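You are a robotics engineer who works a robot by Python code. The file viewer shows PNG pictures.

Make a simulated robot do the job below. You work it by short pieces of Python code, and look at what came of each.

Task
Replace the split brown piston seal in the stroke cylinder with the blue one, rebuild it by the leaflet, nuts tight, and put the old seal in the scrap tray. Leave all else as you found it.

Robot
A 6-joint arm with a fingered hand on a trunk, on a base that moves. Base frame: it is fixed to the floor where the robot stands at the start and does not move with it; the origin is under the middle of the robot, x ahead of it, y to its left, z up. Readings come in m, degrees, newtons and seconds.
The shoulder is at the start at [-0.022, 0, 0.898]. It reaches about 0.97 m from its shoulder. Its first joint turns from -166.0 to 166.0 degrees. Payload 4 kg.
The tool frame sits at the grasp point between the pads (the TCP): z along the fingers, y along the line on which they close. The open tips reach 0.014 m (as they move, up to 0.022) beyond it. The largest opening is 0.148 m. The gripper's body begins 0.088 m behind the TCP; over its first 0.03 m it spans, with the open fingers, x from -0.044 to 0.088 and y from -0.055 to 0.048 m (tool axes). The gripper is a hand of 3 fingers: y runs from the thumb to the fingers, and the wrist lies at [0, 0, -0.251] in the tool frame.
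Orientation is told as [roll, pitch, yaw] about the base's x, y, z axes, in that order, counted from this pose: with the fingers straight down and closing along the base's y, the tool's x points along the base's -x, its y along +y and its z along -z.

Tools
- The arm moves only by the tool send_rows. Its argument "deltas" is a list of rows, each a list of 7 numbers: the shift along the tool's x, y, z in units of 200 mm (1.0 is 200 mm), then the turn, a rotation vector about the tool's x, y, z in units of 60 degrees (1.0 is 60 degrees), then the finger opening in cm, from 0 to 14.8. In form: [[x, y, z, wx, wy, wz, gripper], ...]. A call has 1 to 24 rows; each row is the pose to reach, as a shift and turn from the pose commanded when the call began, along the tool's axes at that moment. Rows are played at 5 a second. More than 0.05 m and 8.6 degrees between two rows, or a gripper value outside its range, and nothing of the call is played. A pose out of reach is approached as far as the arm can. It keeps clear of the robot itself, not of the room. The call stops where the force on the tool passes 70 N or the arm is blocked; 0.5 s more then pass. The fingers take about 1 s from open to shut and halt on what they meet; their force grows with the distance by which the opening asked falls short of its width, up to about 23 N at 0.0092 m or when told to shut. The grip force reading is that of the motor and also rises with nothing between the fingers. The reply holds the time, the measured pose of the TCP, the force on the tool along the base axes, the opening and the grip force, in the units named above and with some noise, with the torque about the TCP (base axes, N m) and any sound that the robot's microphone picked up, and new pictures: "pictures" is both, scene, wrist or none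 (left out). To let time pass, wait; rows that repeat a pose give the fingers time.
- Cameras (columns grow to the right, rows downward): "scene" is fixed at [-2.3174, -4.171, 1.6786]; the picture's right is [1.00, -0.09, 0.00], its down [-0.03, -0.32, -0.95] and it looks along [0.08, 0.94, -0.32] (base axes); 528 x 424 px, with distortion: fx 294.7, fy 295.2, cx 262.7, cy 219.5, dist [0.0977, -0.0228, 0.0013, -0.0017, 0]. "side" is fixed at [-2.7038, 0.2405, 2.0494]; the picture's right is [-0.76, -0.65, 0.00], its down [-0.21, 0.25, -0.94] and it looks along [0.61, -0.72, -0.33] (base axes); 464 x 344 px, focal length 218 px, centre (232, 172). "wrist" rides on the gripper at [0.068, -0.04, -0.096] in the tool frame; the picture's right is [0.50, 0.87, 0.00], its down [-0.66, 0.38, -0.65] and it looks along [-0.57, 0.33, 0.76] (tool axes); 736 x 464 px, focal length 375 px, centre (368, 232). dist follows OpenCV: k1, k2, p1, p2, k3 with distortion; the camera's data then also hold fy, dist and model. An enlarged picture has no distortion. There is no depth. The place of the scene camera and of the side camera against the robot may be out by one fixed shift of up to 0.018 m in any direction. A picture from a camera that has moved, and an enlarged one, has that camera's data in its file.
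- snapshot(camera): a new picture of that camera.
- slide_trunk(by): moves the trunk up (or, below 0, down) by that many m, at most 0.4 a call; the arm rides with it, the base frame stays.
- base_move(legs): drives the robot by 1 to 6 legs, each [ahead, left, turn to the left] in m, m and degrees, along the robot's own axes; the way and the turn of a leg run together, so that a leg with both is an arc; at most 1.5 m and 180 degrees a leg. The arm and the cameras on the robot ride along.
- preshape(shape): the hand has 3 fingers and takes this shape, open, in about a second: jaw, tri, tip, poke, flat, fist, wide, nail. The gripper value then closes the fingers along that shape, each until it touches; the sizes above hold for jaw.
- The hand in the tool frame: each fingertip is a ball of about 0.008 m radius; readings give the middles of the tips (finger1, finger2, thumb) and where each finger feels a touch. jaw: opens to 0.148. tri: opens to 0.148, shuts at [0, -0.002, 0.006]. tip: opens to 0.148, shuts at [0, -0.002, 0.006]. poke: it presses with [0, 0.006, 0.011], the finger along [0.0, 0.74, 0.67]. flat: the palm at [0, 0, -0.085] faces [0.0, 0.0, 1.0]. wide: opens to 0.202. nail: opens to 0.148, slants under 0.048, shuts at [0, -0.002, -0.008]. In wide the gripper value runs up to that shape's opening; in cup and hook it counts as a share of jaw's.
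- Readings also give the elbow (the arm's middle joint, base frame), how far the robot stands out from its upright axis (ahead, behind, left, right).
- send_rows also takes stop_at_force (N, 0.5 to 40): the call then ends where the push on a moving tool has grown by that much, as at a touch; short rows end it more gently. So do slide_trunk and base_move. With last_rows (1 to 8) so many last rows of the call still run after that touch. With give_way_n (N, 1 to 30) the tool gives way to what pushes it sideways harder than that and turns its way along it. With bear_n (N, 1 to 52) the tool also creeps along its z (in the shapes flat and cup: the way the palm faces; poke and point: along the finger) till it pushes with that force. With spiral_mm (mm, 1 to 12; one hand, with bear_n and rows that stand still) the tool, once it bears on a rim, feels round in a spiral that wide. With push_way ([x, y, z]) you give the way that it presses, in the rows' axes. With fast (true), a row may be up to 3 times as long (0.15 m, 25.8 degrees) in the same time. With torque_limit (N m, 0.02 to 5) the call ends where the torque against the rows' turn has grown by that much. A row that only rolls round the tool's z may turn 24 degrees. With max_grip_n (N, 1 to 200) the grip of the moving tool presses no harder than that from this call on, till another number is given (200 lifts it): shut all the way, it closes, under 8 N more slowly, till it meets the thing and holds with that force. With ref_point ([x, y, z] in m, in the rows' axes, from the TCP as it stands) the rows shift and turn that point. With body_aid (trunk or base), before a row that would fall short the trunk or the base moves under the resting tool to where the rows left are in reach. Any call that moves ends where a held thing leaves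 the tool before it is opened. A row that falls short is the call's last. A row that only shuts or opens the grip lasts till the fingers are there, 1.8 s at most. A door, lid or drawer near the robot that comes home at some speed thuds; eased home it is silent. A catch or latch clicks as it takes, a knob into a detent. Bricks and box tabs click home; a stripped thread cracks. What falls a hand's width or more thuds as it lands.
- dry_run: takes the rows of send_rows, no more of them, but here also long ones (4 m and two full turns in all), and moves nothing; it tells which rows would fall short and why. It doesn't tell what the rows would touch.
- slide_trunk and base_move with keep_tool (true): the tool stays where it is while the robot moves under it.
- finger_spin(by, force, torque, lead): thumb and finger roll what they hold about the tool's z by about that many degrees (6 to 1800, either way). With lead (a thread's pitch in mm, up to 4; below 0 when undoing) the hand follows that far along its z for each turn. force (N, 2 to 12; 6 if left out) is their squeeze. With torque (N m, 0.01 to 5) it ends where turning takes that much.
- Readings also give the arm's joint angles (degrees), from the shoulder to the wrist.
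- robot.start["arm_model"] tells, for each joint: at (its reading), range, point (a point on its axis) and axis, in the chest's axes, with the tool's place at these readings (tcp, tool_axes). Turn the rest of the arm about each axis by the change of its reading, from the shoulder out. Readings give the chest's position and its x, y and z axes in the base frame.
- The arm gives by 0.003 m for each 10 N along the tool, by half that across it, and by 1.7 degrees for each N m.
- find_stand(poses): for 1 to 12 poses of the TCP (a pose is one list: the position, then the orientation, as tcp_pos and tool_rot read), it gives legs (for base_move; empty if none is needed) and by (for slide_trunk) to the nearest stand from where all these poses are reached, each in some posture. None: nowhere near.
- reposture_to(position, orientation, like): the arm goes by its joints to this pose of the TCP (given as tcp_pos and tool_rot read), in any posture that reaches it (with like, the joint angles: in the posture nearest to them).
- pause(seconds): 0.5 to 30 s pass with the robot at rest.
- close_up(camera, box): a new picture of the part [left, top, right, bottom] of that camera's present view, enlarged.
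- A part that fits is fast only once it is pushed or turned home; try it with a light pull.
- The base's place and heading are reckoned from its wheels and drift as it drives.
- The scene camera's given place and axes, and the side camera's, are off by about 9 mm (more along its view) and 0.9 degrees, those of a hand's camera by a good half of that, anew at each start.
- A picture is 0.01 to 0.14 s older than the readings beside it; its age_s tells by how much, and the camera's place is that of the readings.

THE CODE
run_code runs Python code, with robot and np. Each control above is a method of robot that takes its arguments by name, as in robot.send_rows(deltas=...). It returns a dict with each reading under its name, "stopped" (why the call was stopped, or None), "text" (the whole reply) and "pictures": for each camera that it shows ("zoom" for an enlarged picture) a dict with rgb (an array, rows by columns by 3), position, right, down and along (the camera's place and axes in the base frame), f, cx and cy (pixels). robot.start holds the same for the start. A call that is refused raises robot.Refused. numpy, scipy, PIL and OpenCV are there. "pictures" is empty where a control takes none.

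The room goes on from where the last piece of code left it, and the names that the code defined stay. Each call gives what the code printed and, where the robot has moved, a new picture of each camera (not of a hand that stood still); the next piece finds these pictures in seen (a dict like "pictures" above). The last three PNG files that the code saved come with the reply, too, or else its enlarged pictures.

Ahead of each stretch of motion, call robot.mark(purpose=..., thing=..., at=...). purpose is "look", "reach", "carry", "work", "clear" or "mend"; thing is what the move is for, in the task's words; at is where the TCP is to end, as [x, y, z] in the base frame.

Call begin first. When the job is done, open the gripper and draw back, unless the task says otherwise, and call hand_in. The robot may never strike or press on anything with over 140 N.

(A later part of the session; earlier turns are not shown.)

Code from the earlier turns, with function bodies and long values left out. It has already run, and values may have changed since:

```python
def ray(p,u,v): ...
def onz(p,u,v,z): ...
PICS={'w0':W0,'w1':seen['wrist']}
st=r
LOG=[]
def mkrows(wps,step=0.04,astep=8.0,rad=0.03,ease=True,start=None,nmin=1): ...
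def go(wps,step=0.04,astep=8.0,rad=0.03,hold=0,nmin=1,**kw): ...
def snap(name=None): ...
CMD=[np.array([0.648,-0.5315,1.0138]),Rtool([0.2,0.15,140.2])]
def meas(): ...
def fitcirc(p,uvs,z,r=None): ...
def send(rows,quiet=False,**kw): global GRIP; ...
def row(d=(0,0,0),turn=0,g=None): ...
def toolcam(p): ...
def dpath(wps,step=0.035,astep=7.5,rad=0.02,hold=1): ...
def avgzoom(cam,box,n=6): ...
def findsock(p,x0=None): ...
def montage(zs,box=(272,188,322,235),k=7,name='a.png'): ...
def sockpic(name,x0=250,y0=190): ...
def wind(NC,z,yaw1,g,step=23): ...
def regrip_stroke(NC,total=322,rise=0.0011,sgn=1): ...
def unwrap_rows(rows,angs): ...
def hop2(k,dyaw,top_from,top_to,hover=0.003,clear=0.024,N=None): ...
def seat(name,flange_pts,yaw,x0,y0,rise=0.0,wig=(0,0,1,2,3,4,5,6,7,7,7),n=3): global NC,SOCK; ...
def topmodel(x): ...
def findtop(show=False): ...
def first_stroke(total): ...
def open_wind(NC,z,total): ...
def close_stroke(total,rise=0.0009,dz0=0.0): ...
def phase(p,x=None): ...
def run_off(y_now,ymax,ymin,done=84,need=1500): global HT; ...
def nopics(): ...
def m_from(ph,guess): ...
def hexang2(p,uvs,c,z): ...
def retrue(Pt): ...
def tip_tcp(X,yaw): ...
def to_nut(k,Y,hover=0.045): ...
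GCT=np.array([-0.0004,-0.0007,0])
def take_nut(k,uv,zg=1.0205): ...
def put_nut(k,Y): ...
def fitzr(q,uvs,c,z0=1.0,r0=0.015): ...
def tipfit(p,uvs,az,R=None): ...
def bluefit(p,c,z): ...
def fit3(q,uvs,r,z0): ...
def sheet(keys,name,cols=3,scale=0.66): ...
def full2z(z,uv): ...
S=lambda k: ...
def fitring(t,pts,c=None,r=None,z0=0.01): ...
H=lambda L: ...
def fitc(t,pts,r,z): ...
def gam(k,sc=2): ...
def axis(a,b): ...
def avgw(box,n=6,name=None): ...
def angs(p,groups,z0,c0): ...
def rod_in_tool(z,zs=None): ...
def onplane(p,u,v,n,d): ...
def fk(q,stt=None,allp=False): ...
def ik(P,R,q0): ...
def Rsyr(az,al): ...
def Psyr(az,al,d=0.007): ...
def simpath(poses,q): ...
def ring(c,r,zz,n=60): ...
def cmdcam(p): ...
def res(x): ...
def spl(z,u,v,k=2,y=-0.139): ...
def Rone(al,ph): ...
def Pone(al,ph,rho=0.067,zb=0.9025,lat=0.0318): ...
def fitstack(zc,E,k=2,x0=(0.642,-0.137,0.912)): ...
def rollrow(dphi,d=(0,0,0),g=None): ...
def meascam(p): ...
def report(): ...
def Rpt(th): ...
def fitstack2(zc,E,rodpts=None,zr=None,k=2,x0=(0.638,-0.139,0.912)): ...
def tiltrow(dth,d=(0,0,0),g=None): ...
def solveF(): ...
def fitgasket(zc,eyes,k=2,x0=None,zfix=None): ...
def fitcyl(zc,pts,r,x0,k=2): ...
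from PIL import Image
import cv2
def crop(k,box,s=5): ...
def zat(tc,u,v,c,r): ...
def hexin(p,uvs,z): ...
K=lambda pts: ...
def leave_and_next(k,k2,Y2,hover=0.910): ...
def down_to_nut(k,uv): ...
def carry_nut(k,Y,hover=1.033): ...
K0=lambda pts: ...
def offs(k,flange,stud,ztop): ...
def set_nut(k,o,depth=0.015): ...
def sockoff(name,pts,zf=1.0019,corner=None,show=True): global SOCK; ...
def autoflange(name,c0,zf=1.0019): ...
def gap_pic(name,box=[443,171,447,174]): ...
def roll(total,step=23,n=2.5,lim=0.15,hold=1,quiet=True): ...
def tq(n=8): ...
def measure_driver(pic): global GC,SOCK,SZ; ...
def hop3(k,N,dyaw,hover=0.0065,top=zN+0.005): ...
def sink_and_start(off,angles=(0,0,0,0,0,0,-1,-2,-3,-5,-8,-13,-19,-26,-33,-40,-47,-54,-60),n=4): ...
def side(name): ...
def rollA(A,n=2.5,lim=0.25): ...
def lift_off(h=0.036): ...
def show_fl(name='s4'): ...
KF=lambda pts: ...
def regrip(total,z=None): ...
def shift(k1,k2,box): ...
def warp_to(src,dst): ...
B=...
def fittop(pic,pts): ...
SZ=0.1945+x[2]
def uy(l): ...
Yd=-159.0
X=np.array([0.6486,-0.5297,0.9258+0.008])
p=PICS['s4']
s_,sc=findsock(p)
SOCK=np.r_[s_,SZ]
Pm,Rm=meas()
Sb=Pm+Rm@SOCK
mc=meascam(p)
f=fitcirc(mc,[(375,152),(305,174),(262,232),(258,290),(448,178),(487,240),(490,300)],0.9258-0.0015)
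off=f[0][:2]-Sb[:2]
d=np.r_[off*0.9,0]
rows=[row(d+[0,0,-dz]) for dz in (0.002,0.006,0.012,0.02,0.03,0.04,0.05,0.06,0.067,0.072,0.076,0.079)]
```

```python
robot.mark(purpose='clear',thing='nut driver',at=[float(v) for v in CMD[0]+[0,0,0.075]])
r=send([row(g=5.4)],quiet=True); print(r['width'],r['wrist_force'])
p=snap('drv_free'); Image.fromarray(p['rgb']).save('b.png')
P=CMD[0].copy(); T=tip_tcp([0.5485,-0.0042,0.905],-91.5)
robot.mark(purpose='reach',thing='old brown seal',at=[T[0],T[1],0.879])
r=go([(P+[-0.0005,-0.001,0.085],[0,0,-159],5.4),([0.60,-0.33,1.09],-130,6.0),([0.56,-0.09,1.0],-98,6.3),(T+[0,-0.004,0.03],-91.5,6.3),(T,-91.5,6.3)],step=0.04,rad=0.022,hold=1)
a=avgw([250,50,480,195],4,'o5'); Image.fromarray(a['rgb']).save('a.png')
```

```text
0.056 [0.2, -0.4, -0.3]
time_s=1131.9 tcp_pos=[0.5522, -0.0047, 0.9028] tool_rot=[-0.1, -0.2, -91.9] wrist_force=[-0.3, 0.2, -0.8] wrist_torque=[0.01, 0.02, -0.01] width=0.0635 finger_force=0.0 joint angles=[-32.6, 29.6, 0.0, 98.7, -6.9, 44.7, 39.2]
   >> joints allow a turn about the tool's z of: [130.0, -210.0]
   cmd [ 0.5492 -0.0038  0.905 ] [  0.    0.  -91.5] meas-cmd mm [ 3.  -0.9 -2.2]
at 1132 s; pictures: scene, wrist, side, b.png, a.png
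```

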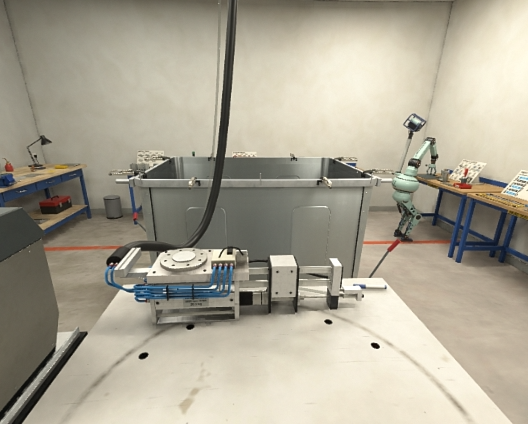

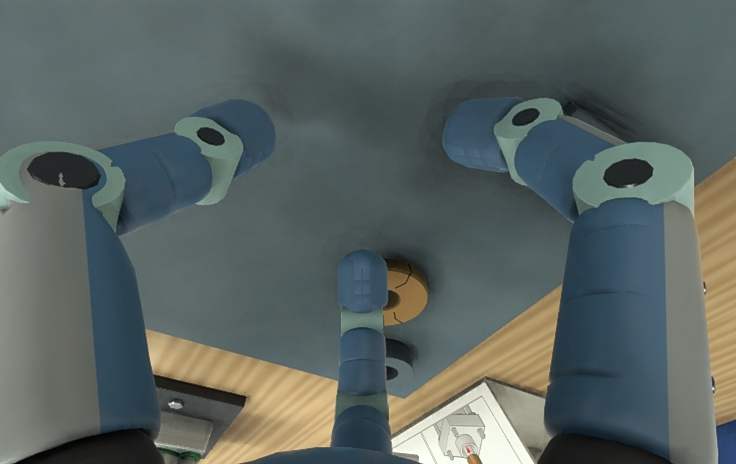

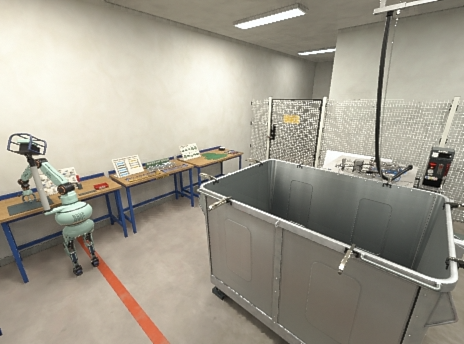

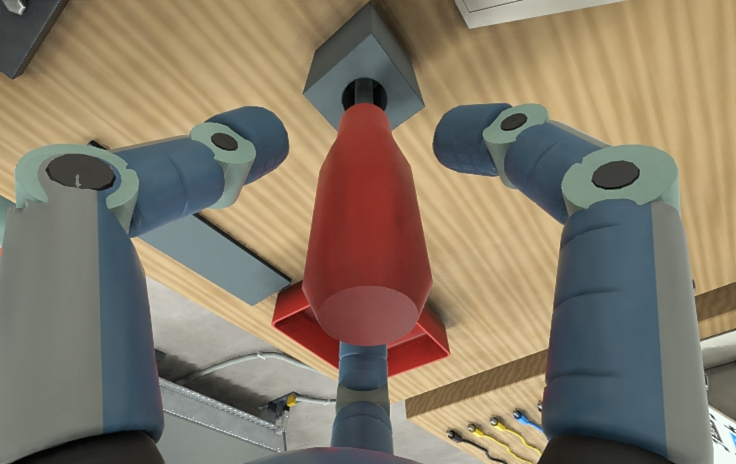

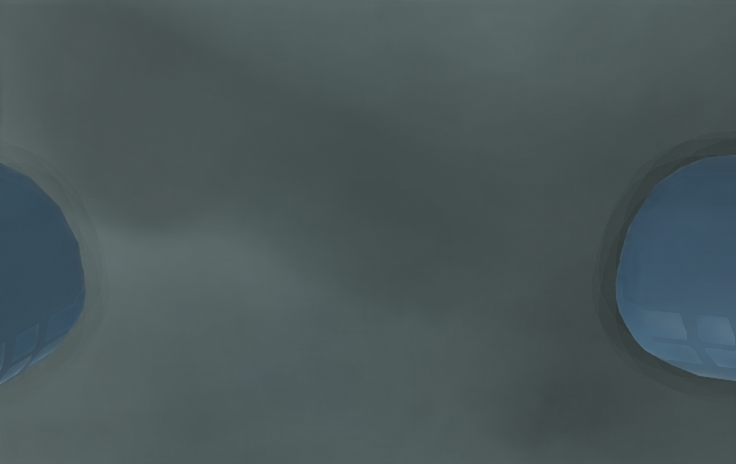

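```python
a=avgw([330,240,470,400],6,'o6'); Image.fromarray(a['rgb']).save('a.png')
sheet(['c5','c7'],'b.png',cols=2,scale=1.0)
z=avgzoom('scene',[436,172,440,175],8); Image.fromarray(z['rgb']).save('c.png')
for k,uv in (('c5',(487,10)),('c7',(487,248))): print(k,onz(cmdcam(PICS[k]),*uv,0.874))
```

```text
c5 [ 0.5499 -0.0058  0.874 ]
c7 [ 0.5978 -0.0765  0.874 ]
at 1132 s; pictures: a.png, b.png, c.png
```

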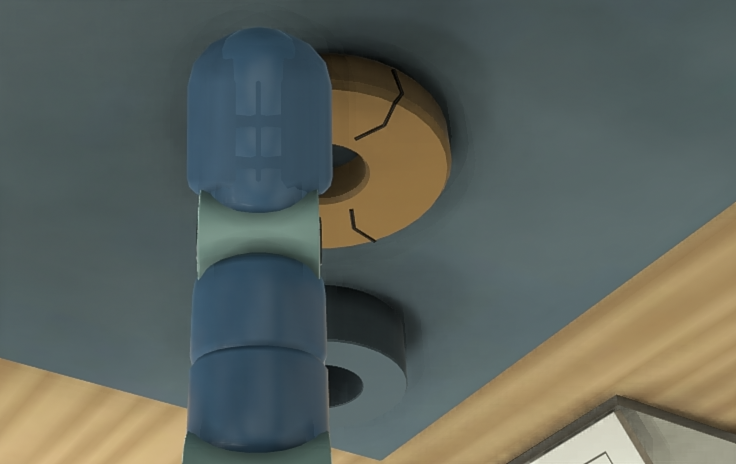

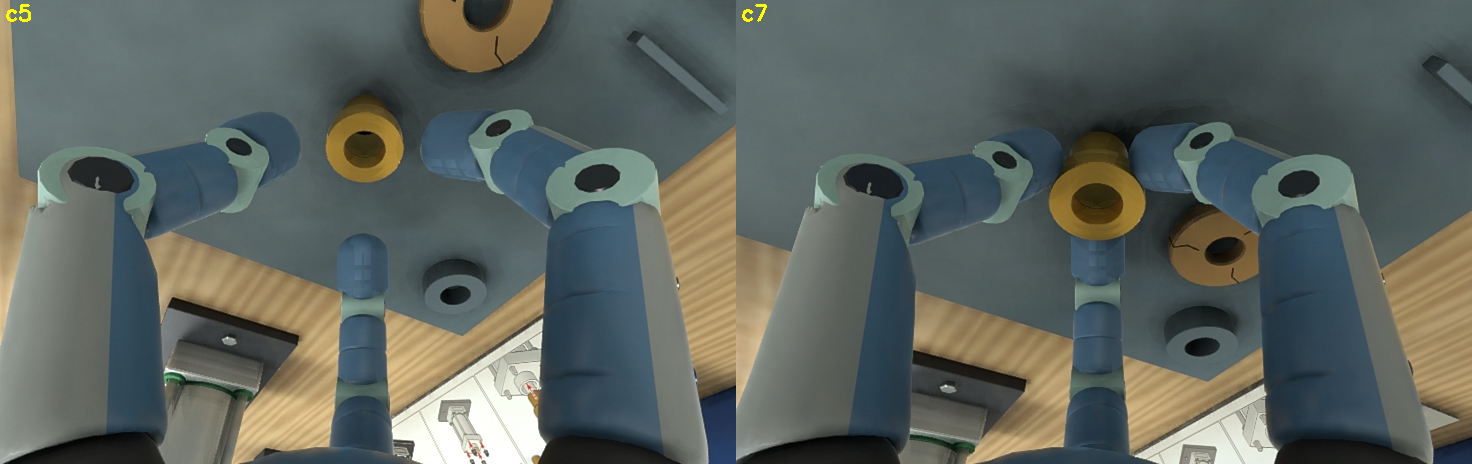

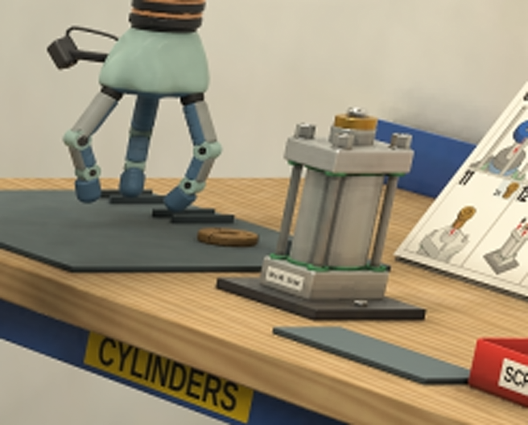

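```python
mc=meascam(PICS['o6'])
print('seal',fitcirc(mc,[(447,170),(335,90),(400,105),(430,128),(425,215),(375,240),(330,247)],0.8745))
print('ring',fitcirc(mc,[(407,385),(335,342),(380,352),(395,412),(350,432)],0.879))
cc=cmdcam(PICS['c5']); print('rib',[onz(cc,*q,0.87).round(3) for q in [(637,38),(727,108)]])
Ys=-120.0
T=tip_tcp([0.5975,-0.0765,0.900],Ys)
robot.mark(purpose='reach',thing='old brown seal',at=[T[0],T[1],0.879])
r=go([((CMD[0]+T)/2+[0,0,0.006],-106,6.3),(T,Ys,6.3)],step=0.025,rad=0.03,hold=1)
a=avgw([250,70,480,215],4,'o5'); Image.fromarray(a['rgb']).save('a.png')
```

```text
seal (array([ 0.5997, -0.0735,  0.0224]), 0.00033045396126924614)
ring (array([ 0.6316, -0.135 ,  0.0208]), 0.00044112656281202964)
rib [array([0.609, 0.014, 0.87 ]), array([0.669, 0.014, 0.87 ])]
time_s=1133.3 tcp_pos=[0.5984, -0.0759, 0.8981] tool_rot=[0.1, -0.2, -120.5] wrist_force=[0.3, 0.3, 0.2] wrist_torque=[0.0, 0.01, -0.01] width=0.0635 finger_force=0.0 joint angles=[-22.9, 30.4, 0.0, 96.9, -4.9, 44.8, 56.9]
   >> joints allow a turn about the tool's z of: [110.0, -230.0]
   cmd [ 0.5983 -0.0765  0.9   ] [   0.    0. -120.] meas-cmd mm [ 0.1  0.6 -1.9]
at 1133 s; pictures: scene, wrist, side, a.png
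```

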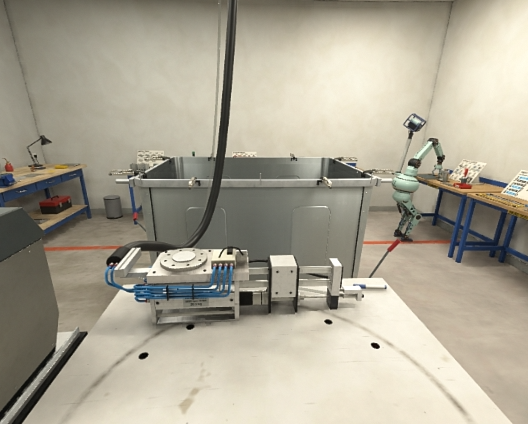

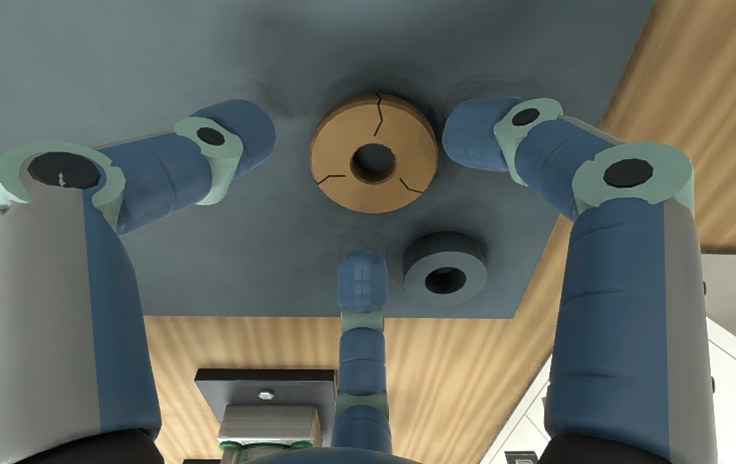

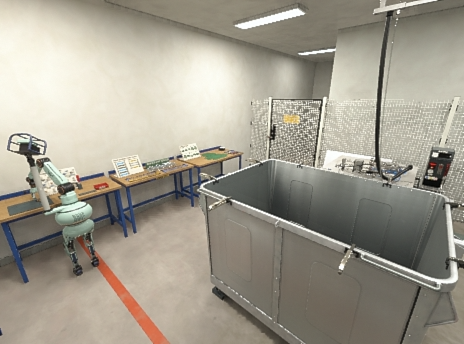

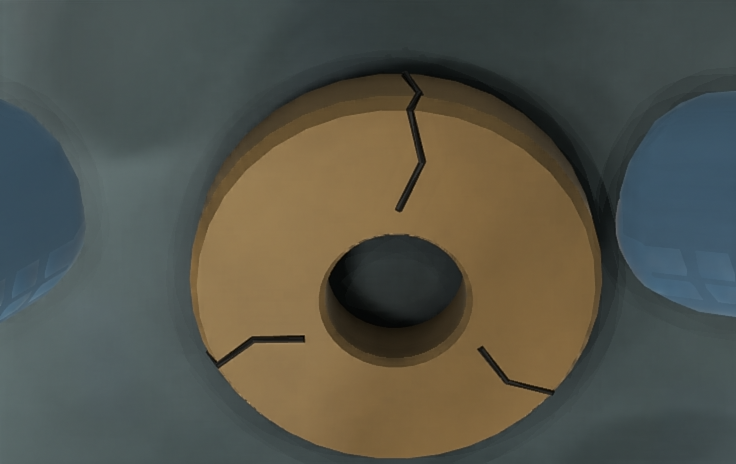

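```python
p=PICS['o5']; tc=toolcam(p); Z=st['tcp_pos'][2]
rim=[(197,290),(595,290),(397,110),(397,457),(255,170),(540,170),(255,410),(538,410)]
for zt in (0.8735,0.8755): print(zt,fitcirc(tc,rim,Z-zt),fitcirc(tc,[(320,300),(472,300),(397,234),(397,367)],Z-zt))
a=avgw([385,215,505,320],4,'o7'); Image.fromarray(a['rgb']).save('a.png')
# reference: the blue seal at its pick
print(PICS['z144']['tcp'],PICS['z144']['box'],PICS['z145']['tcp'],PICS['z145']['box'])
for i in range(329,339): print(i,LOG[i]['tcp_pos'],LOG[i].get('cmd'))
```

```text
0.8735 (array([0.0021, 0.0029, 0.0227]), 0.0004459945681937333) (array([0.0023, 0.0027, 0.0088]), 1.3893589351951854e-05)
0.8755 (array([0.0032, 0.0023, 0.0223]), 0.0004385964604399807) (array([0.0033, 0.0021, 0.0086]), 1.3663123913204914e-05)
(array([ 0.4599, -0.0031,  0.897 ]), array([[ 0.0262,  0.9997,  0.    ],
       [ 0.9997, -0.0262, -0.    ],
       [-0.    ,  0.    , -1.    ]])) [260, 60, 480, 240] (array([ 0.4599, -0.0031,  0.876 ]), array([[ 0.0262,  0.9997,  0.    ],
       [ 0.9997, -0.0262, -0.    ],
       [-0.    ,  0.    , -1.    ]])) [260, 80, 480, 260]
329 [0.6379, -0.1375, 0.9526] (array([ 0.638 , -0.1383,  0.952 ]), array([  0. ,   0. , -91.5]))
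330 [0.5502, 0.0028, 0.947] (array([0.5495, 0.0025, 0.948 ]), array([  0. ,   0. , -91.5]))
331 [0.4593, -0.0019, 0.8957] (array([ 0.4599, -0.0031,  0.897 ]), array([  0. ,   0. , -91.5]))
332 [0.46, -0.0028, 0.8812] (array([ 0.4599, -0.0031,  0.873 ]), array([  0. ,   0. , -91.5]))
333 [0.4603, -0.0013, 0.8787] (array([ 0.4599, -0.0031,  0.876 ]), array([  0. ,   0. , -91.5]))
334 [0.557, -0.1512, 0.8928] (array([ 0.5578, -0.1518,  0.8915]), array([  0. ,   0. , -91.5]))
335 [0.5575, -0.1501, 0.8884] (array([ 0.5578, -0.1518,  0.888 ]), array([  0. ,   0. , -91.5]))
336 [0.5576, -0.1502, 0.8883] (array([ 0.5578, -0.1518,  0.888 ]), array([  0. ,   0. , -91.5]))
337 [0.638, -0.1377, 1.021] (array([ 0.638 , -0.1383,  1.021 ]), array([  0. ,   0. , -91.5]))
338 [0.6388, -0.138, 1.004] (array([ 0.6387, -0.1386,  1.005 ]), array([  0. ,   0. , -91.5]))
at 1133 s; pictures: a.png
```

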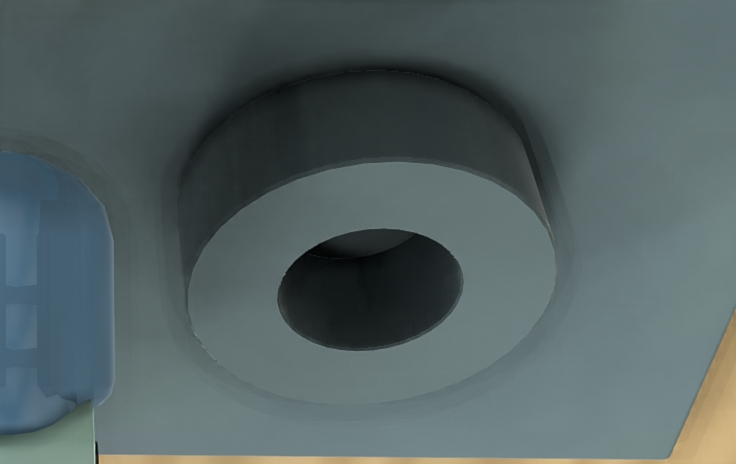

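```python
mc=meascam(PICS['o7']); top=[(188,300),(556,265),(390,161),(350,405),(260,197),(490,180),(240,380),(480,372)]
for zt in (0.875,0.877,0.879,0.881):
    f=fitcirc(mc,top,zt); h=fitcirc(mc,[(278,303),(463,281),(385,229),(357,351)],zt)
    o,d=ray(mc,385,70); c=f[0][:2]; a_=d[:2]@d[:2]; b_=2*(o[:2]-c)@d[:2]; cc_=(o[:2]-c)@(o[:2]-c)-(f[0][2]+0.0004)**2; t=(-b_-np.sqrt(b_*b_-4*a_*cc_))/(2*a_)
    print(zt,f,h[0],'foot z',(o+t*d)[2].round(4))
mc5=meascam(PICS['o5'])
for zt in (0.872,0.874):
    f=fitcirc(mc5,[(320,300),(472,300),(397,234),(397,367)],zt); c=f[0][:2]
    rr=np.linalg.norm(onz(mc5,601,270,zt-0.002)[:2]-c)
    o,d=ray(mc5,397,73); a_=d[:2]@d[:2]; b_=2*(o[:2]-c)@d[:2]; cc_=(o[:2]-c)@(o[:2]-c)-rr**2; t=(-b_-np.sqrt(b_*b_-4*a_*cc_))/(2*a_)
    print('seal',zt,f,'r',rr,'lower edge z',(o+t*d)[2].round(4))
```

```text
0.875 (array([ 0.6358, -0.1387,  0.0197]), 8.031682834089976e-05) [ 0.6357 -0.1387  0.0099] foot z 0.8615
0.877 (array([ 0.6352, -0.1364,  0.0193]), 7.896452325502692e-05) [ 0.6352 -0.1364  0.0097] foot z 0.8638
0.879 (array([ 0.6346, -0.1341,  0.019 ]), 7.761221818384373e-05) [ 0.6346 -0.1341  0.0096] foot z 0.866
0.881 (array([ 0.634 , -0.1318,  0.0187]), 7.625991310038216e-05) [ 0.634  -0.1318  0.0094] foot z 0.8682
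seal 0.872 (array([ 0.6019, -0.0763,  0.0089]), 2.4985829866645826e-05) r 0.024028087936813387 lower edge z 0.8643
seal 0.874 (array([ 0.6019, -0.0751,  0.0087]), 2.457550350558682e-05) r 0.023637699086794365 lower edge z 0.8664
at 1133 s; pictures: none, as the robot has not moved
```

```python
d=CMD[1]@np.r_[np.array([0.0020,0.0029])-GCT[:2],0]; T=np.r_[(CMD[0]+d)[:2],0.8745]; print(T)
r=send([row(np.r_[d[:2]*0.8,-0.005],g=6.1),row(np.r_[d[:2],-0.012],g=6.0),row(np.r_[d[:2],-0.018],g=6.0),row(T-CMD[0]+[0,0,0.003],g=6.0),row(T-CMD[0],g=6.0),row(T-CMD[0],g=6.0)])
a=avgw([260,80,480,260],3,'o8'); Image.fromarray(a['rgb']).save('a.png')
```

```text
[ 0.6026 -0.0762  0.8745]
time_s=1134.9 tcp_pos=[0.6041, -0.0765, 0.8809] tool_rot=[0.3, 0.0, -120.5] wrist_force=[-0.4, -1.4, 18.3] wrist_torque=[0.02, 0.05, 0.03] width=0.0598 finger_force=0.0 joint angles=[-22.7, 32.7, 0.0, 96.3, -5.3, 42.9, 57.1]
   >> touch: [[0.0336, 0.0178, 0.015], [-0.033, 0.0179, 0.0154], [0.0001, -0.0406, 0.0138]] | joints allow a turn about the tool's z of: [110.0, -230.0]
   cmd [ 0.6026 -0.0762  0.8745] [   0.    0. -120.] meas-cmd mm [ 1.5 -0.3  6.4]
at 1135 s; pictures: scene, wrist, side, a.png
```

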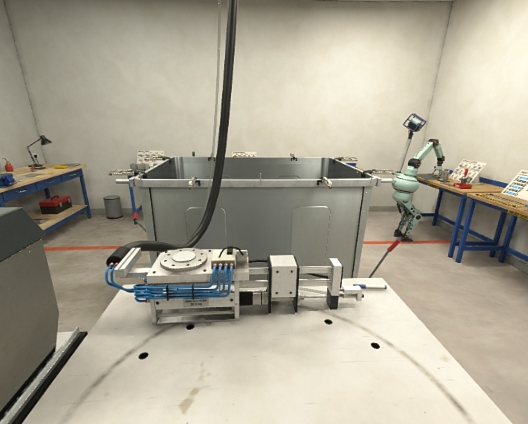

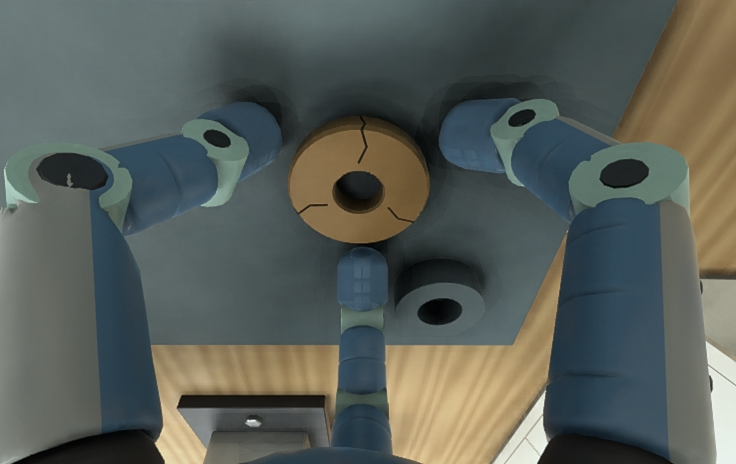

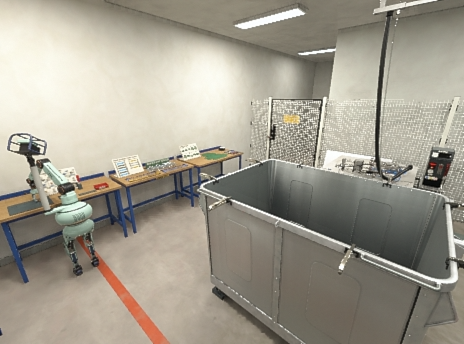

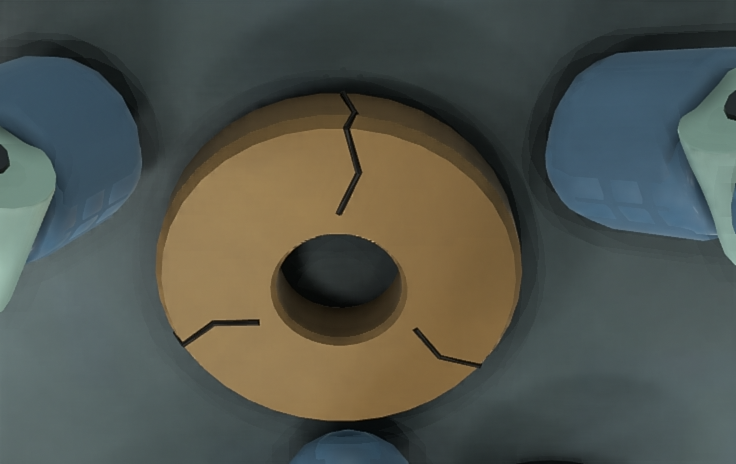

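```python
r=send([row([0,0,0.0012],g=3.6)],max_grip_n=12)
ok=r['width']>0.044 and r.get('touch') and all(t is not None for t in r['touch'])
if ok:
    P=CMD[0].copy(); T=np.array([0.6362,-0.1370,0.8925])
    robot.mark(purpose='carry',thing='old brown seal',at=list(T))
    r=send([row([0,0,0.008]),row([0.001,-0.002,0.021]),row((T-P)*[0.4,0.4,0]+[0,0,0.025]),row((T-P)*[0.85,0.85,0]+[0,0,0.024]),row(T-P+[0,0,0.003]),row(T-P)])
    p=snap('o9'); Image.fromarray(p['rgb']).save('a.png')
```

```text
time_s=1135.6 tcp_pos=[0.604, -0.0769, 0.8804] tool_rot=[0.0, 0.2, -120.6] wrist_force=[-1.4, 1.2, 11.8] wrist_torque=[0.02, 0.09, 0.02] width=0.0476 finger_force=12.0 joint angles=[-22.5, 32.8, 0.0, 96.1, -4.8, 43.1, 56.5]
   >> touch: [[0.0227, 0.0131, 0.0099], [-0.0232, 0.0124, 0.0104], [-0.0002, -0.0294, 0.0127]] | joints allow a turn about the tool's z of: [110.0, -230.0]
   cmd [ 0.6026 -0.0762  0.8757] [   0.    0. -120.] meas-cmd mm [ 1.4 -0.7  4.7]
time_s=1137.3 tcp_pos=[0.6357, -0.1377, 0.8951] tool_rot=[0.0, -0.1, -120.5] wrist_force=[-0.9, 1.7, 5.2] wrist_torque=[0.01, -0.01, 0.0] width=0.0452 finger_force=8.3 joint angles=[-15.3, 32.3, 0.0, 93.3, -3.3, 46.0, 48.1]
   >> touch: [[0.0203, 0.012, 0.0066], [-0.021, 0.0114, 0.0066], [-0.0004, -0.0236, 0.0067]] | joints allow a turn about the tool's z of: [120.0, -220.0]
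   cmd [ 0.6362 -0.137   0.8925] [   0.    0. -120.] meas-cmd mm [-0.5 -0.7  2.6]
at 1137 s; pictures: scene, wrist, side, a.png
```

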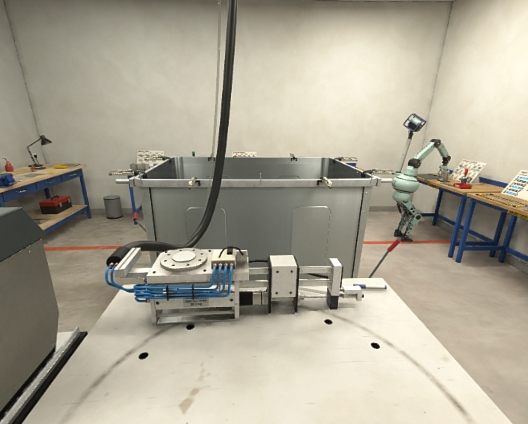

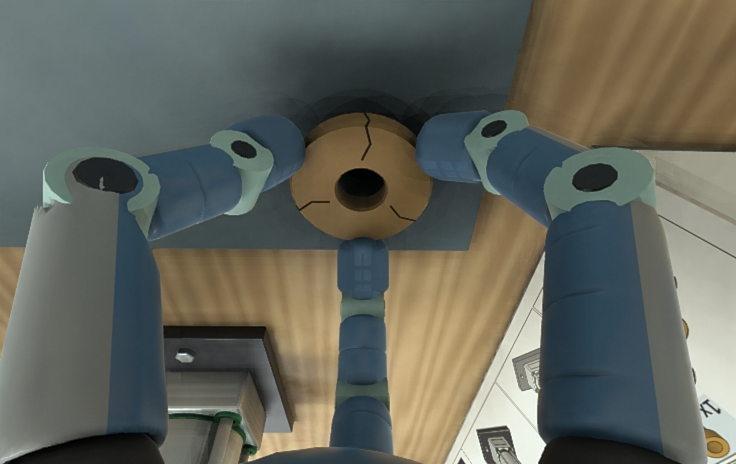

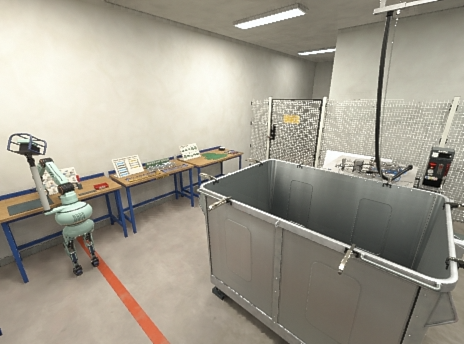

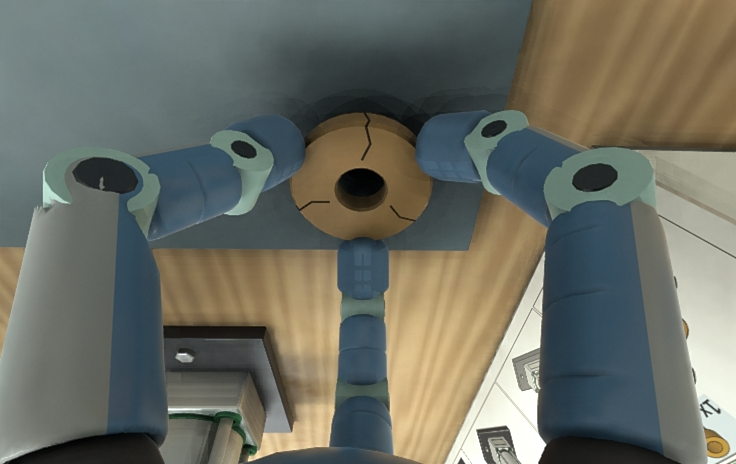

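```python
robot.mark(purpose='reach',thing='old brown seal',at=[0.6362,-0.137,0.8895])
r=send([row([0,0,0.002],g=5.6)],quiet=True)
r=send([row([0,0,-0.003]),row([0,0,-0.005]),row([0,0,-0.005])],quiet=True); print(r['tcp_pos'],r['wrist_force'],r.get('touch'))
r=send([row(g=3.6)],max_grip_n=10)
p=snap('o10'); 
A=np.hstack([PICS['o10']['rgb'][60:320,200:530],PICS['w147']['rgb'][60:320,200:530]]); Image.fromarray(cv2.resize(A,None,fx=2,fy=2,interpolation=cv2.INTER_CUBIC)).save('a.png')
```

```text
[0.6369, -0.1373, 0.8891] [-0.3, -0.2, 0.3] None
time_s=1139.8 tcp_pos=[0.6369, -0.1373, 0.889] tool_rot=[0.0, -0.1, -120.5] wrist_force=[-0.6, 0.0, 0.6] wrist_torque=[0.01, 0.01, 0.0] width=0.0436 finger_force=9.9 joint angles=[-15.3, 32.8, 0.0, 93.3, -3.4, 45.5, 48.2]
   >> mean force: [0.14, 0.01, 0.35] | touch: [[0.0219, 0.0123, 0.0059], [-0.0224, 0.0118, 0.0054], [0.0004, -0.0203, 0.0045]] | joints allow a turn about the tool's z of: [120.0, -220.0]
   cmd [ 0.6362 -0.137   0.8895] [   0.    0. -120.] meas-cmd mm [ 0.7 -0.3 -0.5]
at 1140 s; pictures: scene, wrist, side, a.png
```

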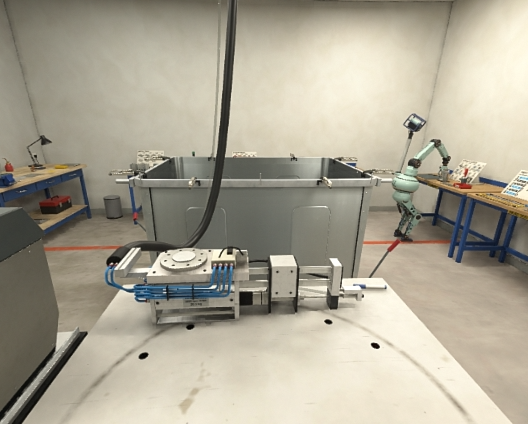

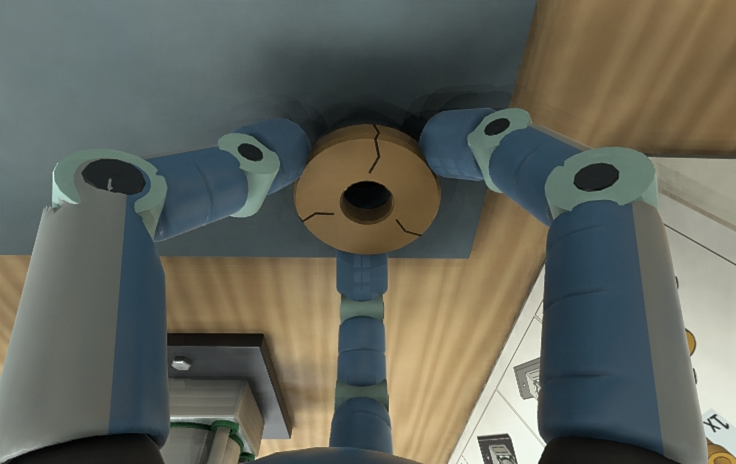

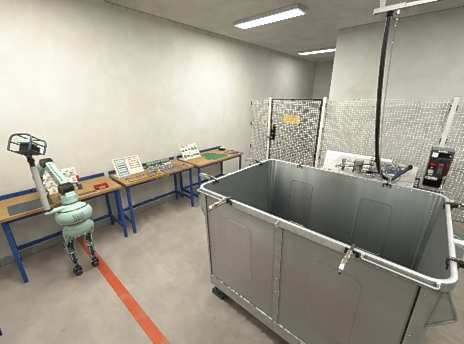

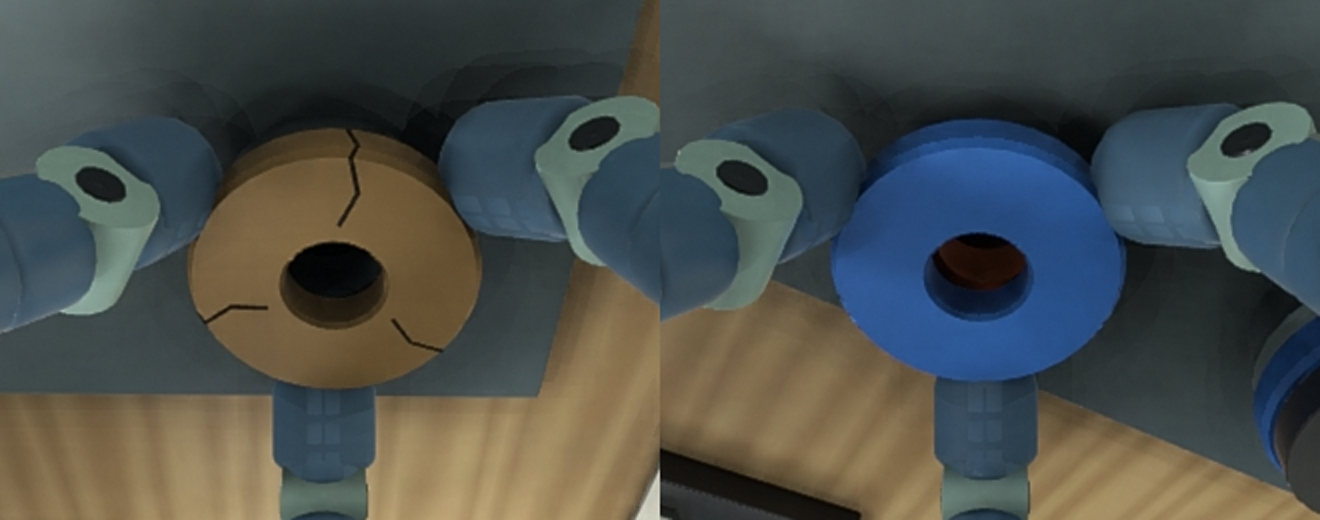

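```python
P=CMD[0].copy(); T=np.array([0.472,-0.728,0.955])
robot.mark(purpose='carry',thing='old brown seal',at=[0.472,-0.728,0.882])
wps=[(P+[0,0,0.05],-120),([0.615,-0.20,1.06],-128),([0.56,-0.40,1.075],-150),([0.48,-0.68,1.01],-176),(T,-180)]
rows=mkrows(wps,0.04,8.0,0.05); print(len(rows))
r=send(rows+[rows[-1]]*(1 if len(rows)<24 else 0)) if len(rows)<=24 else None
p=snap('o11'); 
z=avgzoom('scene',[452,174,456,177],6); Image.fromarray(z['rgb']).save('a.png')
```

```text
20
time_s=1144.4 tcp_pos=[0.4669, -0.7259, 0.9563] tool_rot=[0.3, 0.2, 179.5] wrist_force=[0.5, -0.4, 0.0] wrist_torque=[0.02, 0.01, 0.01] width=0.0428 finger_force=9.9 joint angles=[53.0, 33.2, 0.0, 85.4, 8.4, 56.0, 33.3]
   >> touch: [[0.0223, 0.0119, 0.0058], [-0.0218, 0.0114, 0.0051], [-0.0006, -0.0206, 0.005]] | joints allow a turn about the tool's z of: [140.0, -200.0]
   cmd [ 0.472 -0.728  0.955] [  0.   0. 180.] meas-cmd mm [-5.1  2.1  1.3]
at 1144 s; pictures: scene, wrist, side, a.png
```

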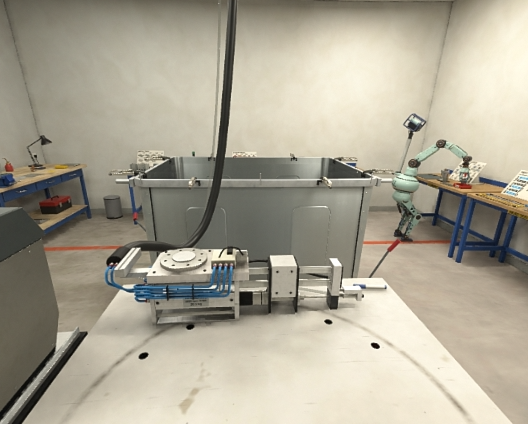

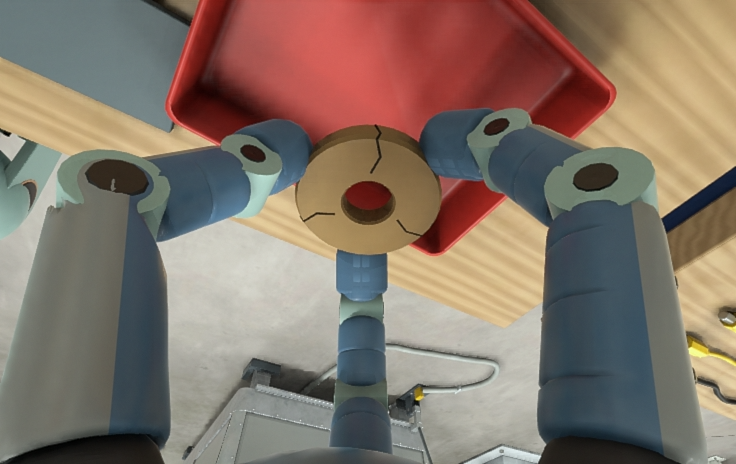

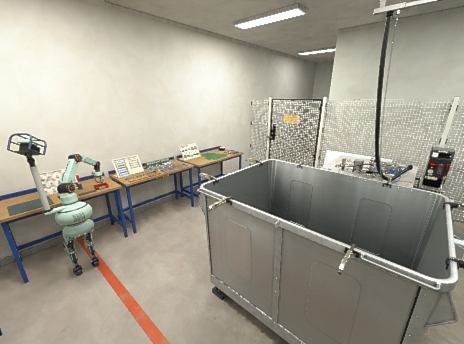

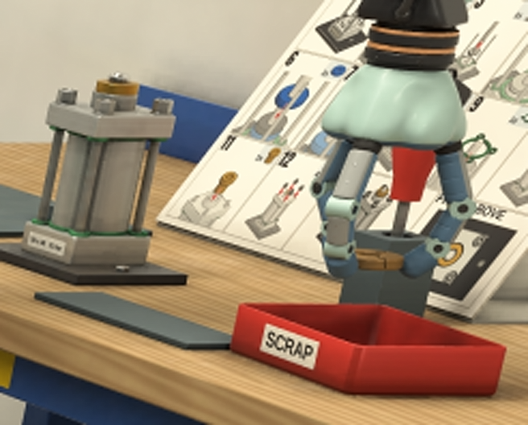

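```python
mc=meascam(PICS['o11'])
for zr in (0.890,0.895,0.900): print(zr,[onz(mc,*q,zr)[:2].round(3) for q in [(164,106),(617,95),(434,257)]])
print('floor',[onz(mc,*q,0.865)[:2].round(3) for q in [(199,82),(578,70)]])
```

```text
0.89 [array([ 0.429, -0.646]), array([ 0.53 , -0.817]), array([ 0.41 , -0.806])]
0.895 [array([ 0.432, -0.647]), array([ 0.53 , -0.813]), array([ 0.413, -0.802])]
0.9 [array([ 0.435, -0.648]), array([ 0.53, -0.81]), array([ 0.417, -0.799])]
floor [array([ 0.434, -0.651]), array([ 0.528, -0.81 ])]
at 1144 s; pictures: none, as the robot has not moved
```

```python
d=np.array([0.481,-0.730])-np.array(st['tcp_pos'][:2]); d=d*0.85
robot.mark(purpose='carry',thing='old brown seal',at=[0.481,-0.730,0.882])
r=send([row(np.r_[d*0.6,-0.012],turn=-3),row(np.r_[d,-0.032],turn=-6),row(np.r_[d,-0.05],turn=-6),row(np.r_[d,-0.06],turn=-6)],quiet=True); print(r['tcp_pos'],r['wrist_force'],r['width'])
r=send([row([0,0,-dz]) for dz in (0.004,0.008,0.011,0.014,0.017)],stop_at_force=2.5)
p=snap('o12')
```

```text
[0.4788, -0.7296, 0.8954] [0.8, 0.2, 0.1] 0.0428
time_s=1147.2 tcp_pos=[0.4796, -0.7309, 0.8787] tool_rot=[0.3, 0.1, 173.3] wrist_force=[0.2, -0.4, 0.5] wrist_torque=[-0.01, -0.02, 0.0] width=0.0427 finger_force=9.7 joint angles=[51.2, 41.1, 0.0, 84.6, 8.9, 48.9, 40.1]
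   >> touch: [[0.0226, 0.0121, 0.0058], [-0.0223, 0.012, 0.0059], [0.0002, -0.0208, 0.0049]] | joints allow a turn about the tool's z of: [130.0, -210.0]
   cmd [ 0.484  -0.7315  0.878 ] [  0.   0. 174.] meas-cmd mm [-4.4  0.6  0.7]
at 1147 s; pictures: scene, wrist, side
```

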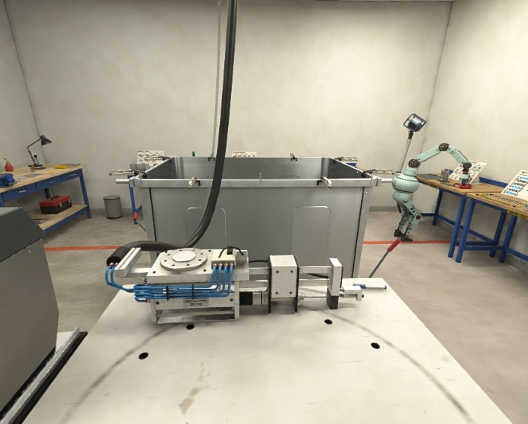

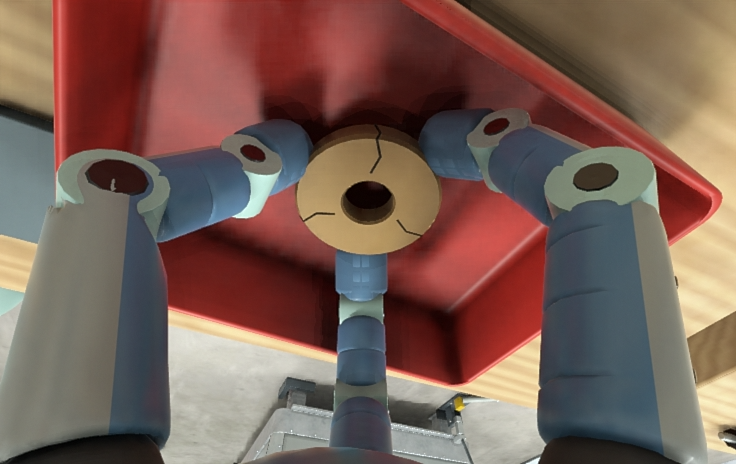

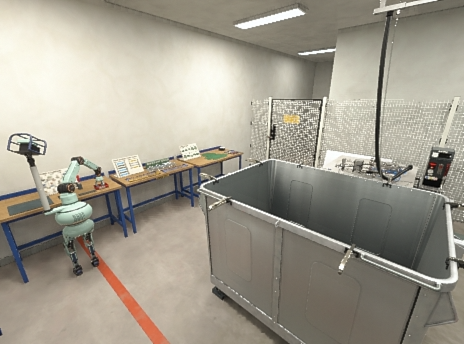

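```python
robot.mark(purpose='clear',thing='old brown seal',at=[0.44,-0.70,1.08])
r=send([row(g=5.4)],max_grip_n=200,quiet=True); print(r['width'],r['wrist_force'],r.get('touch'))
p=snap('o13'); Image.fromarray(p['rgb']).save('a.png')
P=CMD[0].copy()
r=go([(P+[0,0,0.07],None,5.4),([0.45,-0.70,1.08],None,10.0)],step=0.035,rad=0.02)
z=avgzoom('scene',[449,172,453,175],10); Image.fromarray(cv2.resize(z['rgb'],None,fx=2,fy=2,interpolation=cv2.INTER_CUBIC)).save('b.png')
z=avgzoom('scene',[443,170,447,173],12); PICS['fin']=z
A=np.hstack([cv2.resize(PICS[k]['rgb'][125:345,140:340],None,fx=3.5,fy=3.5,interpolation=cv2.INTER_CUBIC) for k in ('orig','fin')]); Image.fromarray(A).save('c.png')
for nm,b in B.items():
    try: print(nm,shift('orig','fin',b))
    except Exception: print(nm,None)
print([(l['time_s'],x) for l in LOG if l.get('time_s',0)>790 for x in l['text'].split('\n') if 'sound' in x or 'hear' in x or 'crack' in x or 'thud' in x])
```

```text
0.0533 [0.0, -0.8, -0.9] None
time_s=1150.2 tcp_pos=[0.4457, -0.6983, 1.0815] tool_rot=[0.4, 0.2, 173.3] wrist_force=[-0.3, -0.2, -0.1] wrist_torque=[0.03, -0.04, 0.02] width=0.0989 finger_force=0.0 joint angles=[54.6, 20.7, 0.0, 84.7, 7.5, 69.4, 40.0]
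   >> joints allow a turn about the tool's z of: [130.0, -210.0]
   cmd [ 0.45 -0.7   1.08] [  0.   0. 174.] meas-cmd mm [-4.3  1.7  1.5]
base [0.18 0.02]
leaflet [-0.2   0.37]
cap near [-0.22  0.04]
cap left [-0.11 -0.01]
cap right [-0.16 -0.24]
nFL [0.66 0.62]
nBR [1.36 0.16]
nFR [0.1 0.4]
bush [0.17 0.41]
[]
at 1150 s; pictures: scene, wrist, side, a.png, b.png, c.png
```

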